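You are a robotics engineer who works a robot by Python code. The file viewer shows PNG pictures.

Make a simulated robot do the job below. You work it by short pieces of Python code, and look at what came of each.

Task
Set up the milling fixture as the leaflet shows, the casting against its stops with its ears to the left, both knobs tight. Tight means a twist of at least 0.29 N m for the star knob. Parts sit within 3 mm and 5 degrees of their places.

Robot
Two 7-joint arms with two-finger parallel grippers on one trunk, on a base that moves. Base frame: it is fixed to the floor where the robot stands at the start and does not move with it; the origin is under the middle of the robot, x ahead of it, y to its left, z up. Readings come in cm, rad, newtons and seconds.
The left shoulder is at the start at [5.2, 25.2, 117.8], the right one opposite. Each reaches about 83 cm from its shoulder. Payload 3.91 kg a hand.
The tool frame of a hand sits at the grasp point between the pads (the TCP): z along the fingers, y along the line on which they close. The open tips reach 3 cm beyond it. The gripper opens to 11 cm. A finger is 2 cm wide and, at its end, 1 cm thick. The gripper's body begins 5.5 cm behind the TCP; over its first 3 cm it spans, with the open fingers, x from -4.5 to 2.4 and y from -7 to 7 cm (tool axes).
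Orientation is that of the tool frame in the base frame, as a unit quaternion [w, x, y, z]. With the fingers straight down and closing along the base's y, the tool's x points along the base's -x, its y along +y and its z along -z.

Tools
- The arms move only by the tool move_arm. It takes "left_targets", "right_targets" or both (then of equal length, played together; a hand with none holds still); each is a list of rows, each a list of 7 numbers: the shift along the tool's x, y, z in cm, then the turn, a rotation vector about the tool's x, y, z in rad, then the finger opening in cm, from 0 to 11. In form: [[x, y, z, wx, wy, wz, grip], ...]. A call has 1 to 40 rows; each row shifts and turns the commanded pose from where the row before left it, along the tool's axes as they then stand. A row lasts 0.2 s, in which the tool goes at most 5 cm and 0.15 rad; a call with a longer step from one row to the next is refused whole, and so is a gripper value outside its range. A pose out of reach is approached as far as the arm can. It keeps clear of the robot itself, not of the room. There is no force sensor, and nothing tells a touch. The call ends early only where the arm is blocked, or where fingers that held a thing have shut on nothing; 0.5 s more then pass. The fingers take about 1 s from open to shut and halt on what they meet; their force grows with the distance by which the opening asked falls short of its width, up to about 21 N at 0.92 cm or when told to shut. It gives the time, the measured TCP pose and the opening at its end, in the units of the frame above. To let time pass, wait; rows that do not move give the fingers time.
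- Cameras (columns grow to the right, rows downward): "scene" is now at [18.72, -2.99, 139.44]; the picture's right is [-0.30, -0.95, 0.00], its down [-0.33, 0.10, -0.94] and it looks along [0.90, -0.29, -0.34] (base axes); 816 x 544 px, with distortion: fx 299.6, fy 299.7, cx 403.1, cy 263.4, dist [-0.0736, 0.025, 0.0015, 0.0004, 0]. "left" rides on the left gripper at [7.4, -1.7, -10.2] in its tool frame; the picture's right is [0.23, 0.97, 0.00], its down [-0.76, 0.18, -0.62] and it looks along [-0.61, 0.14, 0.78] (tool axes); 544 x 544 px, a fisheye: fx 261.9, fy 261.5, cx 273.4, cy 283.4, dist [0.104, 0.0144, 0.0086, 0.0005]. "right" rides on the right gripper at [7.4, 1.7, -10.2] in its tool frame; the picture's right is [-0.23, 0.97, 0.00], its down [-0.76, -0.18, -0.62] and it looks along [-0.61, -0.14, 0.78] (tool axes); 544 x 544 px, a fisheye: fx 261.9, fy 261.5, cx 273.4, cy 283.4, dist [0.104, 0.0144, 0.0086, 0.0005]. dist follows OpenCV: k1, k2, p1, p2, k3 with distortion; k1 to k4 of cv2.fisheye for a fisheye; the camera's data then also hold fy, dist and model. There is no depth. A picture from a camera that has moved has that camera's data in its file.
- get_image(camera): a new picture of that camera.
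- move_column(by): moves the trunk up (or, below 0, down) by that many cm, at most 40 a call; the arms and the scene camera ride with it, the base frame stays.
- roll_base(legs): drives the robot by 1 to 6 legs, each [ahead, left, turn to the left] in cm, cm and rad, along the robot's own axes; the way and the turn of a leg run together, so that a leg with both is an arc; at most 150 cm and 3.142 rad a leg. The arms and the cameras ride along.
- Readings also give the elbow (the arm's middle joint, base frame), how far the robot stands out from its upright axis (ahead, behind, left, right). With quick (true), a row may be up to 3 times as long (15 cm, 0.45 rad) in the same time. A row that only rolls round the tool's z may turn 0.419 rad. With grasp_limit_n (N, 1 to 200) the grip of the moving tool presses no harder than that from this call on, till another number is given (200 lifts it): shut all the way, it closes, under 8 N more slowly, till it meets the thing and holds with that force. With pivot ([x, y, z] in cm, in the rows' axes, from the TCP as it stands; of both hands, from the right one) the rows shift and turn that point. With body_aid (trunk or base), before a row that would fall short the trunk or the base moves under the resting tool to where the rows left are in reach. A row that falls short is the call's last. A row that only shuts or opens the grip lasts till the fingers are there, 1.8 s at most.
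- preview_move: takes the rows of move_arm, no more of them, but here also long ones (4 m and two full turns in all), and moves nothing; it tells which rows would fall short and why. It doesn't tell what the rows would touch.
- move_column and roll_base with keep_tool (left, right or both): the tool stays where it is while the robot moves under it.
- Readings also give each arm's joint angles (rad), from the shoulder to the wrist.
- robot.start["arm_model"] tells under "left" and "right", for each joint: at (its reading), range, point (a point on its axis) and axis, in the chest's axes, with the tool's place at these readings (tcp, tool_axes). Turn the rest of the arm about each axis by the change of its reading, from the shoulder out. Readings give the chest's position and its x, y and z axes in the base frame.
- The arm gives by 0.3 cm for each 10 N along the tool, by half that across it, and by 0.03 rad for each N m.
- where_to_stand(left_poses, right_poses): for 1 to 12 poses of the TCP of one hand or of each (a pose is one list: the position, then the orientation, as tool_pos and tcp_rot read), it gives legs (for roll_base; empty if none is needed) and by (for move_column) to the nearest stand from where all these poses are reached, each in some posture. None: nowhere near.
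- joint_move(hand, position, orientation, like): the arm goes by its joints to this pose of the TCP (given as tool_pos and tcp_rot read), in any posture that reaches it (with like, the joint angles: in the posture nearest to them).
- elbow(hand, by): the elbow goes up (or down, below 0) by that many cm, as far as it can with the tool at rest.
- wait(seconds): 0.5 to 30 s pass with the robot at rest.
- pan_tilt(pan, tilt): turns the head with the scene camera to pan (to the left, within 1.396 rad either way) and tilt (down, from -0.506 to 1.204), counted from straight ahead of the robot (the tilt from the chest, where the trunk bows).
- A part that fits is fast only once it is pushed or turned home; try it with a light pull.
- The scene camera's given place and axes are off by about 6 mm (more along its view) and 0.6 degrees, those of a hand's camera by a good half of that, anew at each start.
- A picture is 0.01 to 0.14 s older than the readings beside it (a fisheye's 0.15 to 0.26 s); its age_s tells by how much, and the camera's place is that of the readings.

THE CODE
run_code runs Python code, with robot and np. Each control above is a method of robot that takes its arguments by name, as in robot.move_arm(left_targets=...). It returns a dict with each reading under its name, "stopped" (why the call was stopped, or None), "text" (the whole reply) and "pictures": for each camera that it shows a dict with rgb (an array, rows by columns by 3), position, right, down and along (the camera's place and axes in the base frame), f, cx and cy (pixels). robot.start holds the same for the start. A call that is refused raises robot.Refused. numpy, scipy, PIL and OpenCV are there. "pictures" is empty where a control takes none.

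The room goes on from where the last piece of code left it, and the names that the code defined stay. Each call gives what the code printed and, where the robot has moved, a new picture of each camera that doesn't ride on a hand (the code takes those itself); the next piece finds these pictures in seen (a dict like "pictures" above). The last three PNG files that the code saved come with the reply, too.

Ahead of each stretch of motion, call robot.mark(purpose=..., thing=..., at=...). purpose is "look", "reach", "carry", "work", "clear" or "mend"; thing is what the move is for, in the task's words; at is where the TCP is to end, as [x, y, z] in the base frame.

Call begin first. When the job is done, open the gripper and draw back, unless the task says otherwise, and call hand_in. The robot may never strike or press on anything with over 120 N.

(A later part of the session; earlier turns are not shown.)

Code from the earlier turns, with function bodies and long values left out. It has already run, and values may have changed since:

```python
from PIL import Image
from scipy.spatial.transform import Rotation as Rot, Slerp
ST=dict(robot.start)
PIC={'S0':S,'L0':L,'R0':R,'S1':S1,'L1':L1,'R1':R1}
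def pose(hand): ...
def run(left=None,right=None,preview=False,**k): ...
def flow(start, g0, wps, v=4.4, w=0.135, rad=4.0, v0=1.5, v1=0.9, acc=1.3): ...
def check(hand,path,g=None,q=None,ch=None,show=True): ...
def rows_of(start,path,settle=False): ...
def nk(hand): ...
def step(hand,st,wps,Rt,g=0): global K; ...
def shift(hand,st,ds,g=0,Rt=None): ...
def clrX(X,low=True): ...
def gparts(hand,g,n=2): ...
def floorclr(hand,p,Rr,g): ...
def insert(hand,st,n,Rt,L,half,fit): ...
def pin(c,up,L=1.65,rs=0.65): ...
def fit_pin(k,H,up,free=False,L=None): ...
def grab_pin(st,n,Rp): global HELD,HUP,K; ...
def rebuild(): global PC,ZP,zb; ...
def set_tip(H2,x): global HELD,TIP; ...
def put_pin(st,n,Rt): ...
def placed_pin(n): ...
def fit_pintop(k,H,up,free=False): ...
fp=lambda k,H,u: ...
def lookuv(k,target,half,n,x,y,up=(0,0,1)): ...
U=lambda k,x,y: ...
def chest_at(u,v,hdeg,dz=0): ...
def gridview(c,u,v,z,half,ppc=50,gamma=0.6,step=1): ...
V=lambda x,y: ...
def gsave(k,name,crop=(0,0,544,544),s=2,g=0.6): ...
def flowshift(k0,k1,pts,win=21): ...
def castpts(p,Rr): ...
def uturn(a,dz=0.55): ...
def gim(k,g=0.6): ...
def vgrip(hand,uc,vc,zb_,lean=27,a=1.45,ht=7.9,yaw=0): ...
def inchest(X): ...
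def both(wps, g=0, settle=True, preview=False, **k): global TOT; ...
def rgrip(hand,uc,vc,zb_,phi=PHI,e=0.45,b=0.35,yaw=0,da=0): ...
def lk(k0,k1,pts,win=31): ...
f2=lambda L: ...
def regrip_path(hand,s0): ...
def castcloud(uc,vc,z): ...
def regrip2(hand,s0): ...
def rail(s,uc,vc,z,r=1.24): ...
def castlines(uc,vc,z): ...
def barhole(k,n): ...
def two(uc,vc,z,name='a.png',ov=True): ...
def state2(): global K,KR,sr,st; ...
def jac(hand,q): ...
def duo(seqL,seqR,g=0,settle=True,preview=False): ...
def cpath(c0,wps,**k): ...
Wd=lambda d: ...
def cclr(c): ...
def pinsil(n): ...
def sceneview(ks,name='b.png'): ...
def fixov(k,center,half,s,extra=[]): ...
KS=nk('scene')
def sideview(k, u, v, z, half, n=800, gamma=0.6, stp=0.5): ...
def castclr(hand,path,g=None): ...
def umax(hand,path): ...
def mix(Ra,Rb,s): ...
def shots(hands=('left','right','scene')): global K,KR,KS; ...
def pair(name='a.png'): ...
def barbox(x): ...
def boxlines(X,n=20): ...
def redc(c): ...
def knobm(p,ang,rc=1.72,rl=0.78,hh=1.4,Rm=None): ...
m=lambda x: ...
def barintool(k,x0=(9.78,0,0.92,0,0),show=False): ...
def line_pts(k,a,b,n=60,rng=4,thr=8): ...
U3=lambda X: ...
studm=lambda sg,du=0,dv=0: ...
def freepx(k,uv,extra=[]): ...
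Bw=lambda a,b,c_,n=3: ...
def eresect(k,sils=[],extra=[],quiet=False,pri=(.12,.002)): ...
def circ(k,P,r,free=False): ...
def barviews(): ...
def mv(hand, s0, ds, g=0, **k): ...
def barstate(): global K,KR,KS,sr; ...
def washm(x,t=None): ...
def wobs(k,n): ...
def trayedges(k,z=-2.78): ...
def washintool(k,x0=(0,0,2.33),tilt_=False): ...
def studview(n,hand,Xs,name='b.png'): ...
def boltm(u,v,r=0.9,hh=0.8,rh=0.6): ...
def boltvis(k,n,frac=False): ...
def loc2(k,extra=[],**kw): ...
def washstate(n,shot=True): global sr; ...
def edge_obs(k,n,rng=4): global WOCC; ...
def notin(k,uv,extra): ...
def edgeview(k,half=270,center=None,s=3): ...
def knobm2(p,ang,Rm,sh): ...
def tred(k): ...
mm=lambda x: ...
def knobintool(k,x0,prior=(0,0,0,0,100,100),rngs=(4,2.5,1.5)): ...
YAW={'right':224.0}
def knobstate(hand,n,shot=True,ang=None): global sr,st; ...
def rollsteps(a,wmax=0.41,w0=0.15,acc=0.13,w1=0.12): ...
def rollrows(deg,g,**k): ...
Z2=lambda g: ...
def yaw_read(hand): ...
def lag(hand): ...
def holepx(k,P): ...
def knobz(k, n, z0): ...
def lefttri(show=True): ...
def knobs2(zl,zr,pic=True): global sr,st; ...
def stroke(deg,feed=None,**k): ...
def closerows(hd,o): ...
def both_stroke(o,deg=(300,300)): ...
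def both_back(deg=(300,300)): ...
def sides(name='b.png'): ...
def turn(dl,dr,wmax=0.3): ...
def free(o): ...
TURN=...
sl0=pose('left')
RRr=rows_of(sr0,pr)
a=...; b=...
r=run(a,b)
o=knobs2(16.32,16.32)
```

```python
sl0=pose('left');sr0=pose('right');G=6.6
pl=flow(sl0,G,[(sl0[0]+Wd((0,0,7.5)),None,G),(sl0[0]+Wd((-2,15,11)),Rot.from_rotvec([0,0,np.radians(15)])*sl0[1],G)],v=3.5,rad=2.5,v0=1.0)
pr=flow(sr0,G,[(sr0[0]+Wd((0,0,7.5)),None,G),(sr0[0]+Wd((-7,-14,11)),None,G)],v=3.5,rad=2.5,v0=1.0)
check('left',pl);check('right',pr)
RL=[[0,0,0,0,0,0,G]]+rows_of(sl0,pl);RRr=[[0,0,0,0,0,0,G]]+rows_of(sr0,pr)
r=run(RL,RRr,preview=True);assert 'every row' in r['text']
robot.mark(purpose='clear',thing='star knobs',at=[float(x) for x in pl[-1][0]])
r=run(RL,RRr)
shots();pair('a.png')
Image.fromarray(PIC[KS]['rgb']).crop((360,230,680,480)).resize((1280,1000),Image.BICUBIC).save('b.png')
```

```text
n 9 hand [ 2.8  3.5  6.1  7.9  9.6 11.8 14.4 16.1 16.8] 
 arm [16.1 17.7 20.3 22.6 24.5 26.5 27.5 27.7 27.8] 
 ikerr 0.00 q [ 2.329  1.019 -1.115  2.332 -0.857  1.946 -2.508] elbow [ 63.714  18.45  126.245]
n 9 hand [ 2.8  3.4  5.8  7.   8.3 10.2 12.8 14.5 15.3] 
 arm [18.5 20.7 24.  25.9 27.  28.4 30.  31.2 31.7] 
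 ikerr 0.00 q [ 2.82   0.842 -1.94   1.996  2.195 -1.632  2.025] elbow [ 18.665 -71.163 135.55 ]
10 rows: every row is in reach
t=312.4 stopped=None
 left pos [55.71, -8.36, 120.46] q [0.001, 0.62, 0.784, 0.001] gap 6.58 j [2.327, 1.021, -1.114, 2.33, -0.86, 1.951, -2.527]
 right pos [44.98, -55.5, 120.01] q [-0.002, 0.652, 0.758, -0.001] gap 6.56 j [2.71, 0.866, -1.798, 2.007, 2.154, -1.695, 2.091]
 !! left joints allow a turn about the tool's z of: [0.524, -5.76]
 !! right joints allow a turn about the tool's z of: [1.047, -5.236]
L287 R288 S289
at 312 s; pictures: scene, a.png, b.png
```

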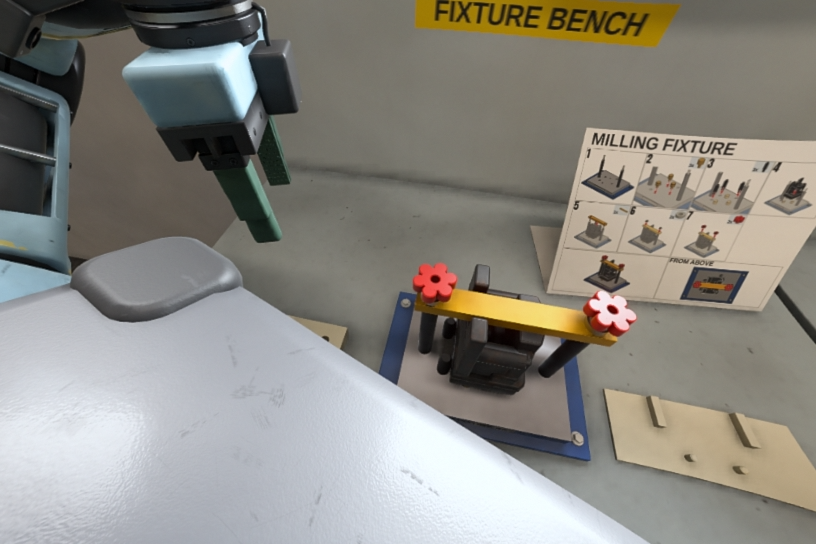

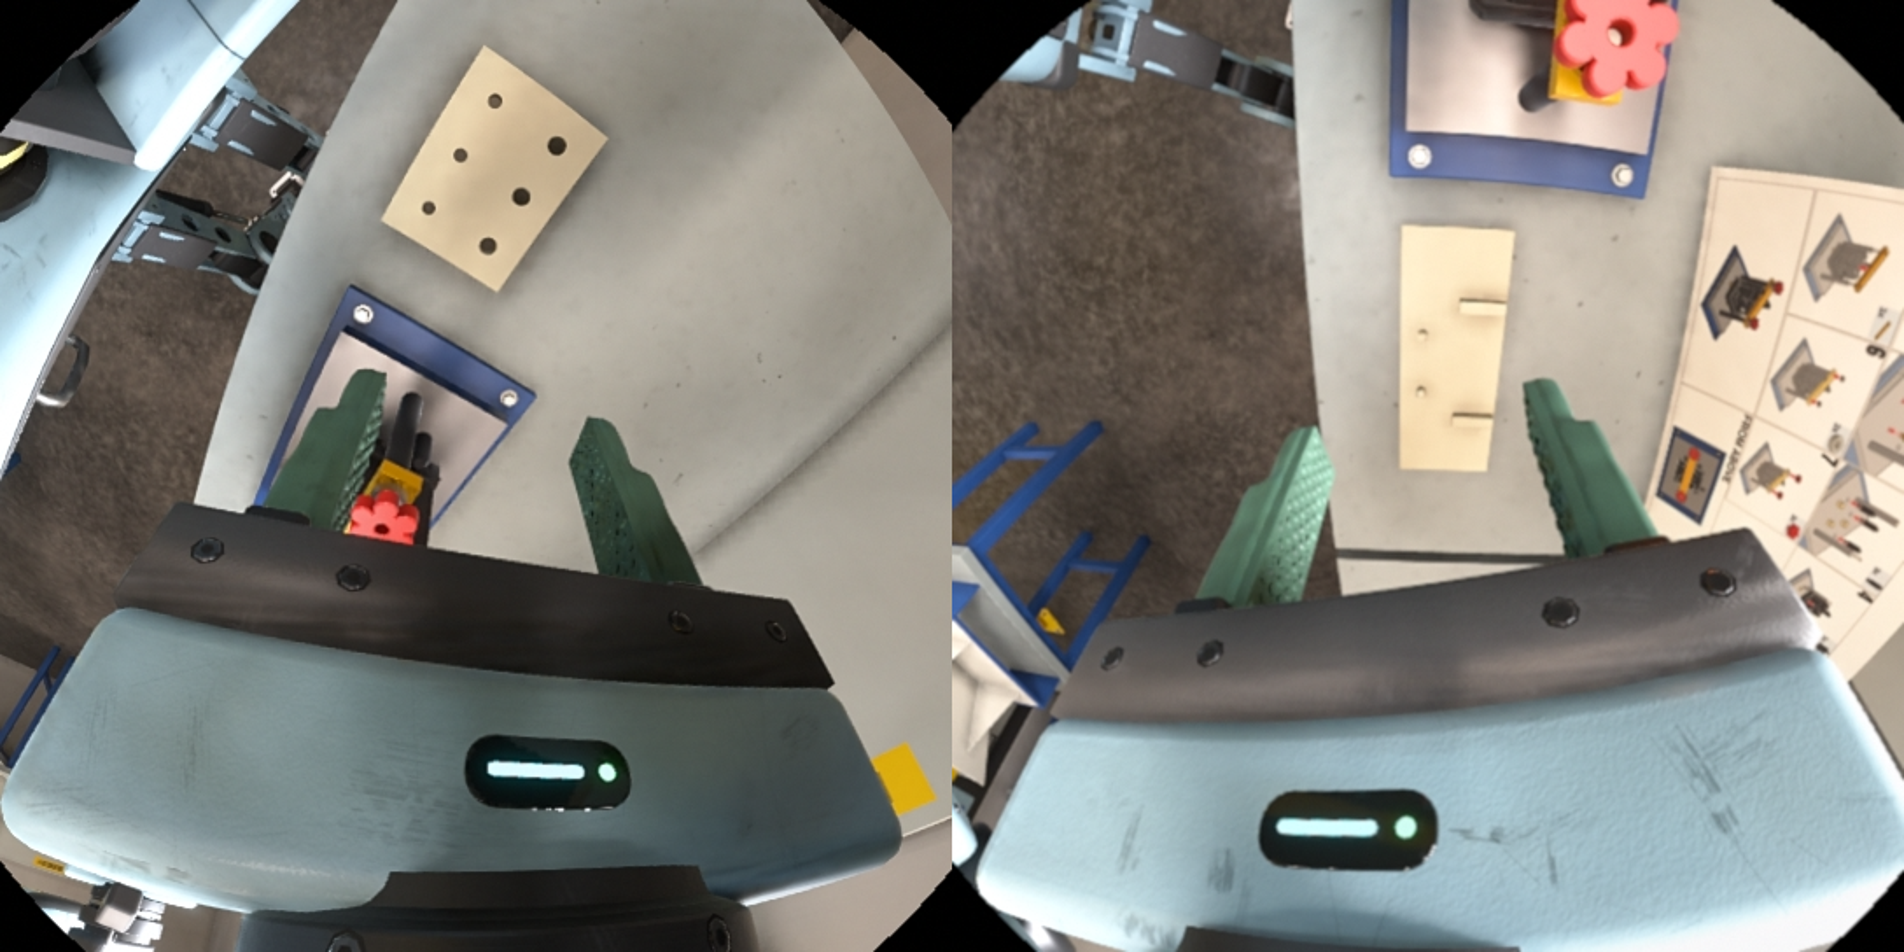

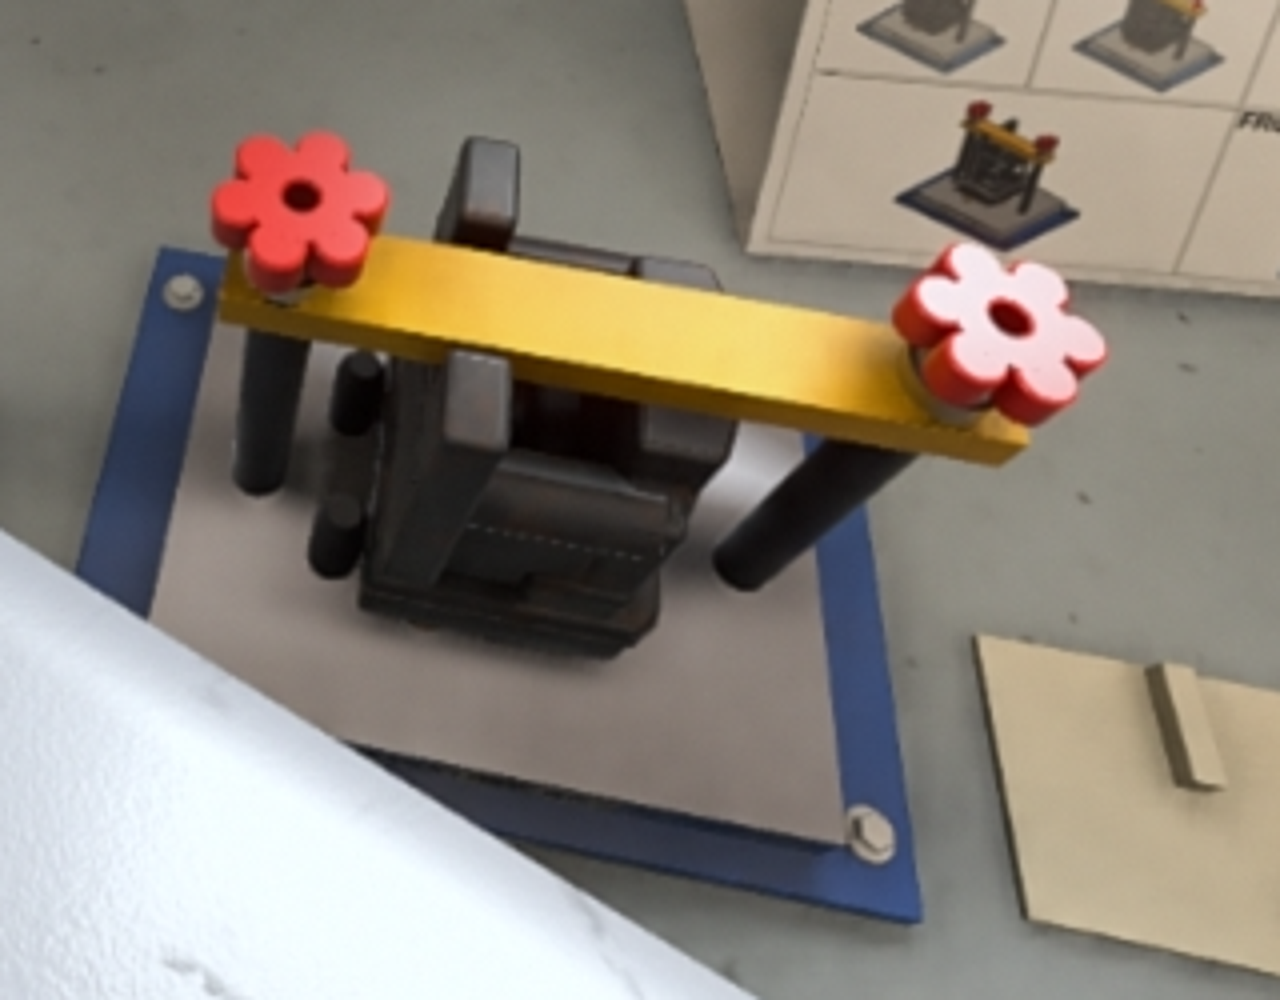

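```python
import cv2
cur=PIC[KS]
ks=[k for k in PIC if k.startswith('S') and np.linalg.norm(np.array(PIC[k]['position'])-np.array(cur['position']))<0.6 and np.linalg.norm(np.array(PIC[k]['along'])-np.array(cur['along']))<0.02]
print(ks)
avg=np.mean([robot.get_image(camera='scene')['pictures']['scene']['rgb'].astype(float) for _ in range(4)],0)
def g(a): return cv2.cvtColor(np.asarray(a,np.float32),cv2.COLOR_RGB2GRAY)
def sh(a,b,box):
    x0,y0,x1,y1=box;M=np.eye(2,3,dtype=np.float32)
    try:
        cc,M=cv2.findTransformECC(g(a)[y0:y1,x0:x1],g(b)[y0:y1,x0:x1],M,cv2.MOTION_TRANSLATION,(3,100,1e-6),None,3)
        return np.round([M[0,2],M[1,2],cc],2)
    except Exception: return None
for k in ks[:14]+ks[14::6]:
    print(k,'casting',sh(avg,PIC[k]['rgb'],(447,365,532,400)),'plate',sh(avg,PIC[k]['rgb'],(555,420,600,465)))
im=(255*(avg/255)**0.55).astype(np.uint8)
Image.fromarray(im).crop((410,255,570,405)).resize((1280,1200),Image.BICUBIC).save('a.png')
print([ [float(a) for a in knobz(KS,n,16.32)] for n in 'LR'])
```

```text
['S61', 'S63', 'S65', 'S67', 'S71', 'S74', 'S105', 'S108', 'S111', 'S114', 'S117', 'S120', 'S125', 'S128', 'S131', 'S134', 'S137', 'S140', 'S143', 'S145', 'S148', 'S151', 'S154', 'S157', 'S160', 'S162', 'S166', 'S169', 'S172', 'S175', 'S177', 'S181', 'S184', 'S187', 'S190', 'S193', 'S196', 'S199', 'S202', 'S205', 'S208', 'S211', 'S214', 'S217', 'S220', 'S223', 'S226', 'S229', 'S232', 'S235', 'S238', 'S241', 'S244', 'S247', 'S250', 'S253', 'S256', 'S259', 'S262', 'S265', 'S268', 'S271', 'S274', 'S277', 'S280', 'S283', 'S286', 'S289']
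S61 casting [-41.97  -4.95   0.34] plate [0.09 0.18 0.96]
S63 casting None plate [0.15 0.29 0.93]
S65 casting [-14.02  -0.96   0.16] plate [-0.07  0.18  0.96]
S67 casting [-40.9   -2.74   0.33] plate [0.66 1.31 0.94]
S71 casting None plate [0.03 0.67 0.96]
S74 casting None plate [ 0.18 -0.14  0.95]
S105 casting [3.52 9.22 0.47] plate [-7.2  -0.74  0.26]
S108 casting [-0.9   1.61  0.54] plate None
S111 casting [-19.01  -5.17   0.5 ] plate None
S114 casting [-18.4   -5.34   0.48] plate [-1.52  9.75  0.44]
S117 casting [-0.35 -0.32  0.98] plate [0.13 0.16 0.95]
S120 casting [-0.41 -0.42  0.98] plate [-0.03 -0.06  0.97]
S125 casting [-0.6  -0.22  0.99] plate [-0.12  0.21  0.96]
S128 casting [-0.71  0.26  0.95] plate [0.08 0.23 0.97]
S131 casting [-0.62  0.21  0.95] plate [0.04 0.16 0.98]
S148 casting [-0.27 -0.54  0.99] plate [-0.44 -0.42  0.92]
S166 casting [ 0.47 -0.03  0.97] plate [-0.06 -0.16  0.99]
S184 casting [0.95 0.12 0.97] plate [0.19 0.21 0.98]
S202 casting [1.18 0.02 0.96] plate [-0.16 -0.27  0.94]
S220 casting [1.18 0.01 0.96] plate [-0.06 -0.18  0.95]
S238 casting [0.63 0.08 0.97] plate [-0.11 -0.19  0.97]
S256 casting [ 0.86 -0.5   0.97] plate [-0.66 -0.87  0.96]
S274 casting [0.13 0.04 0.99] plate [0.19 0.16 0.97]
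[[16.246, 0.02, 0.52, 0.05], [16.241, 0.03, 0.53, 0.07]]
at 312 s; pictures: a.png
```

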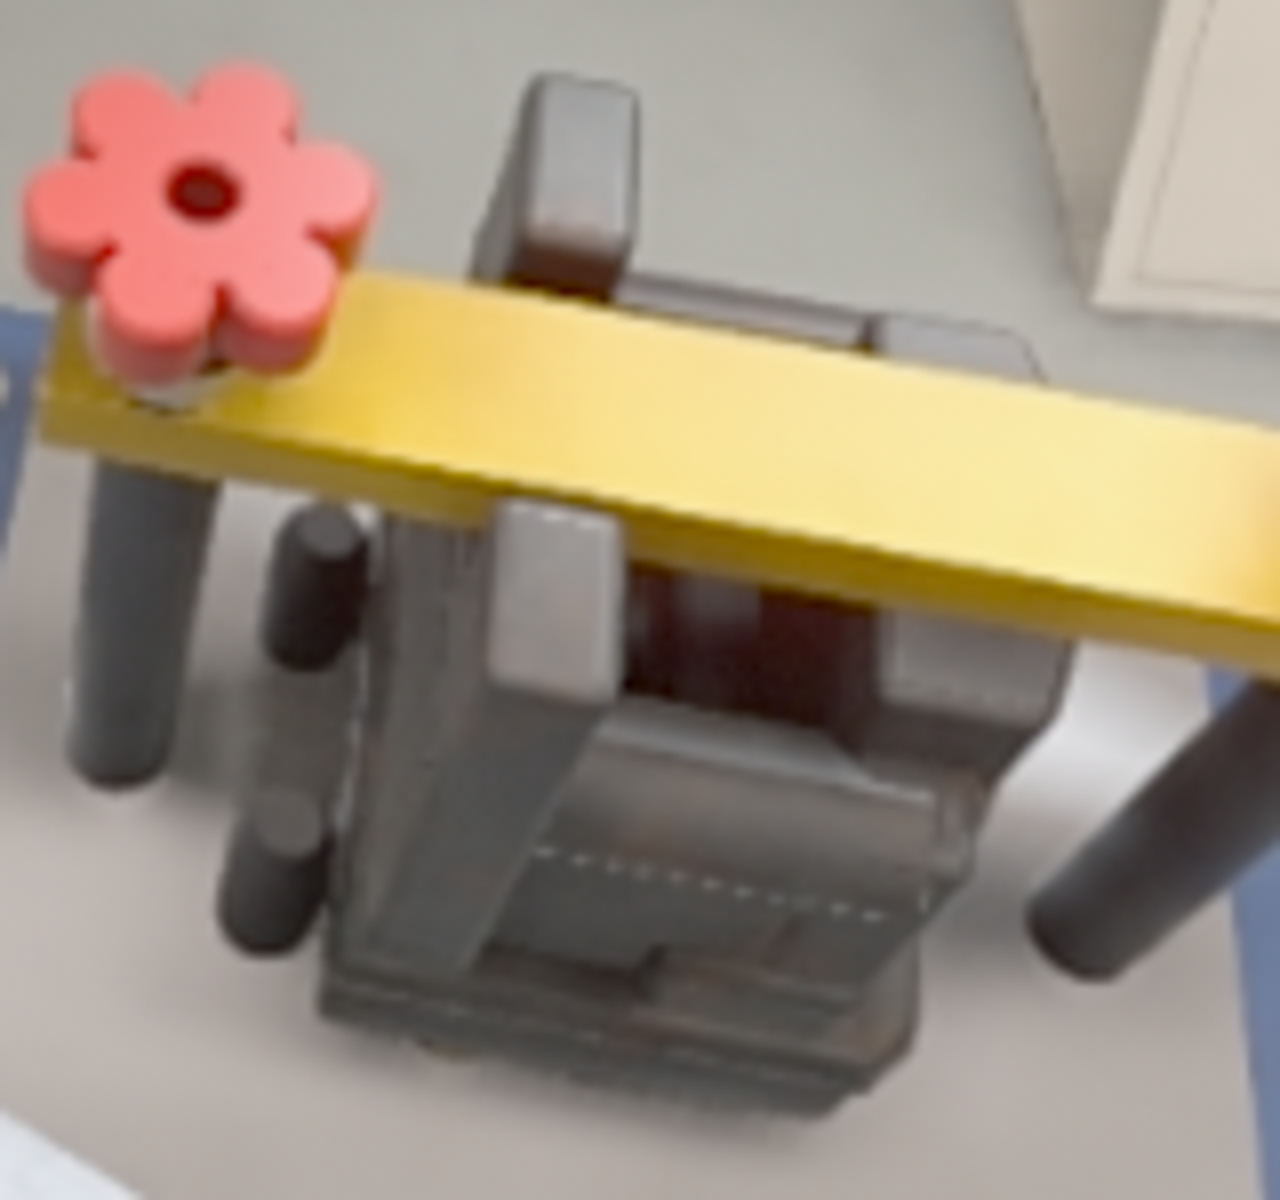

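Request:
hand_in()

```text
Handed in.
```

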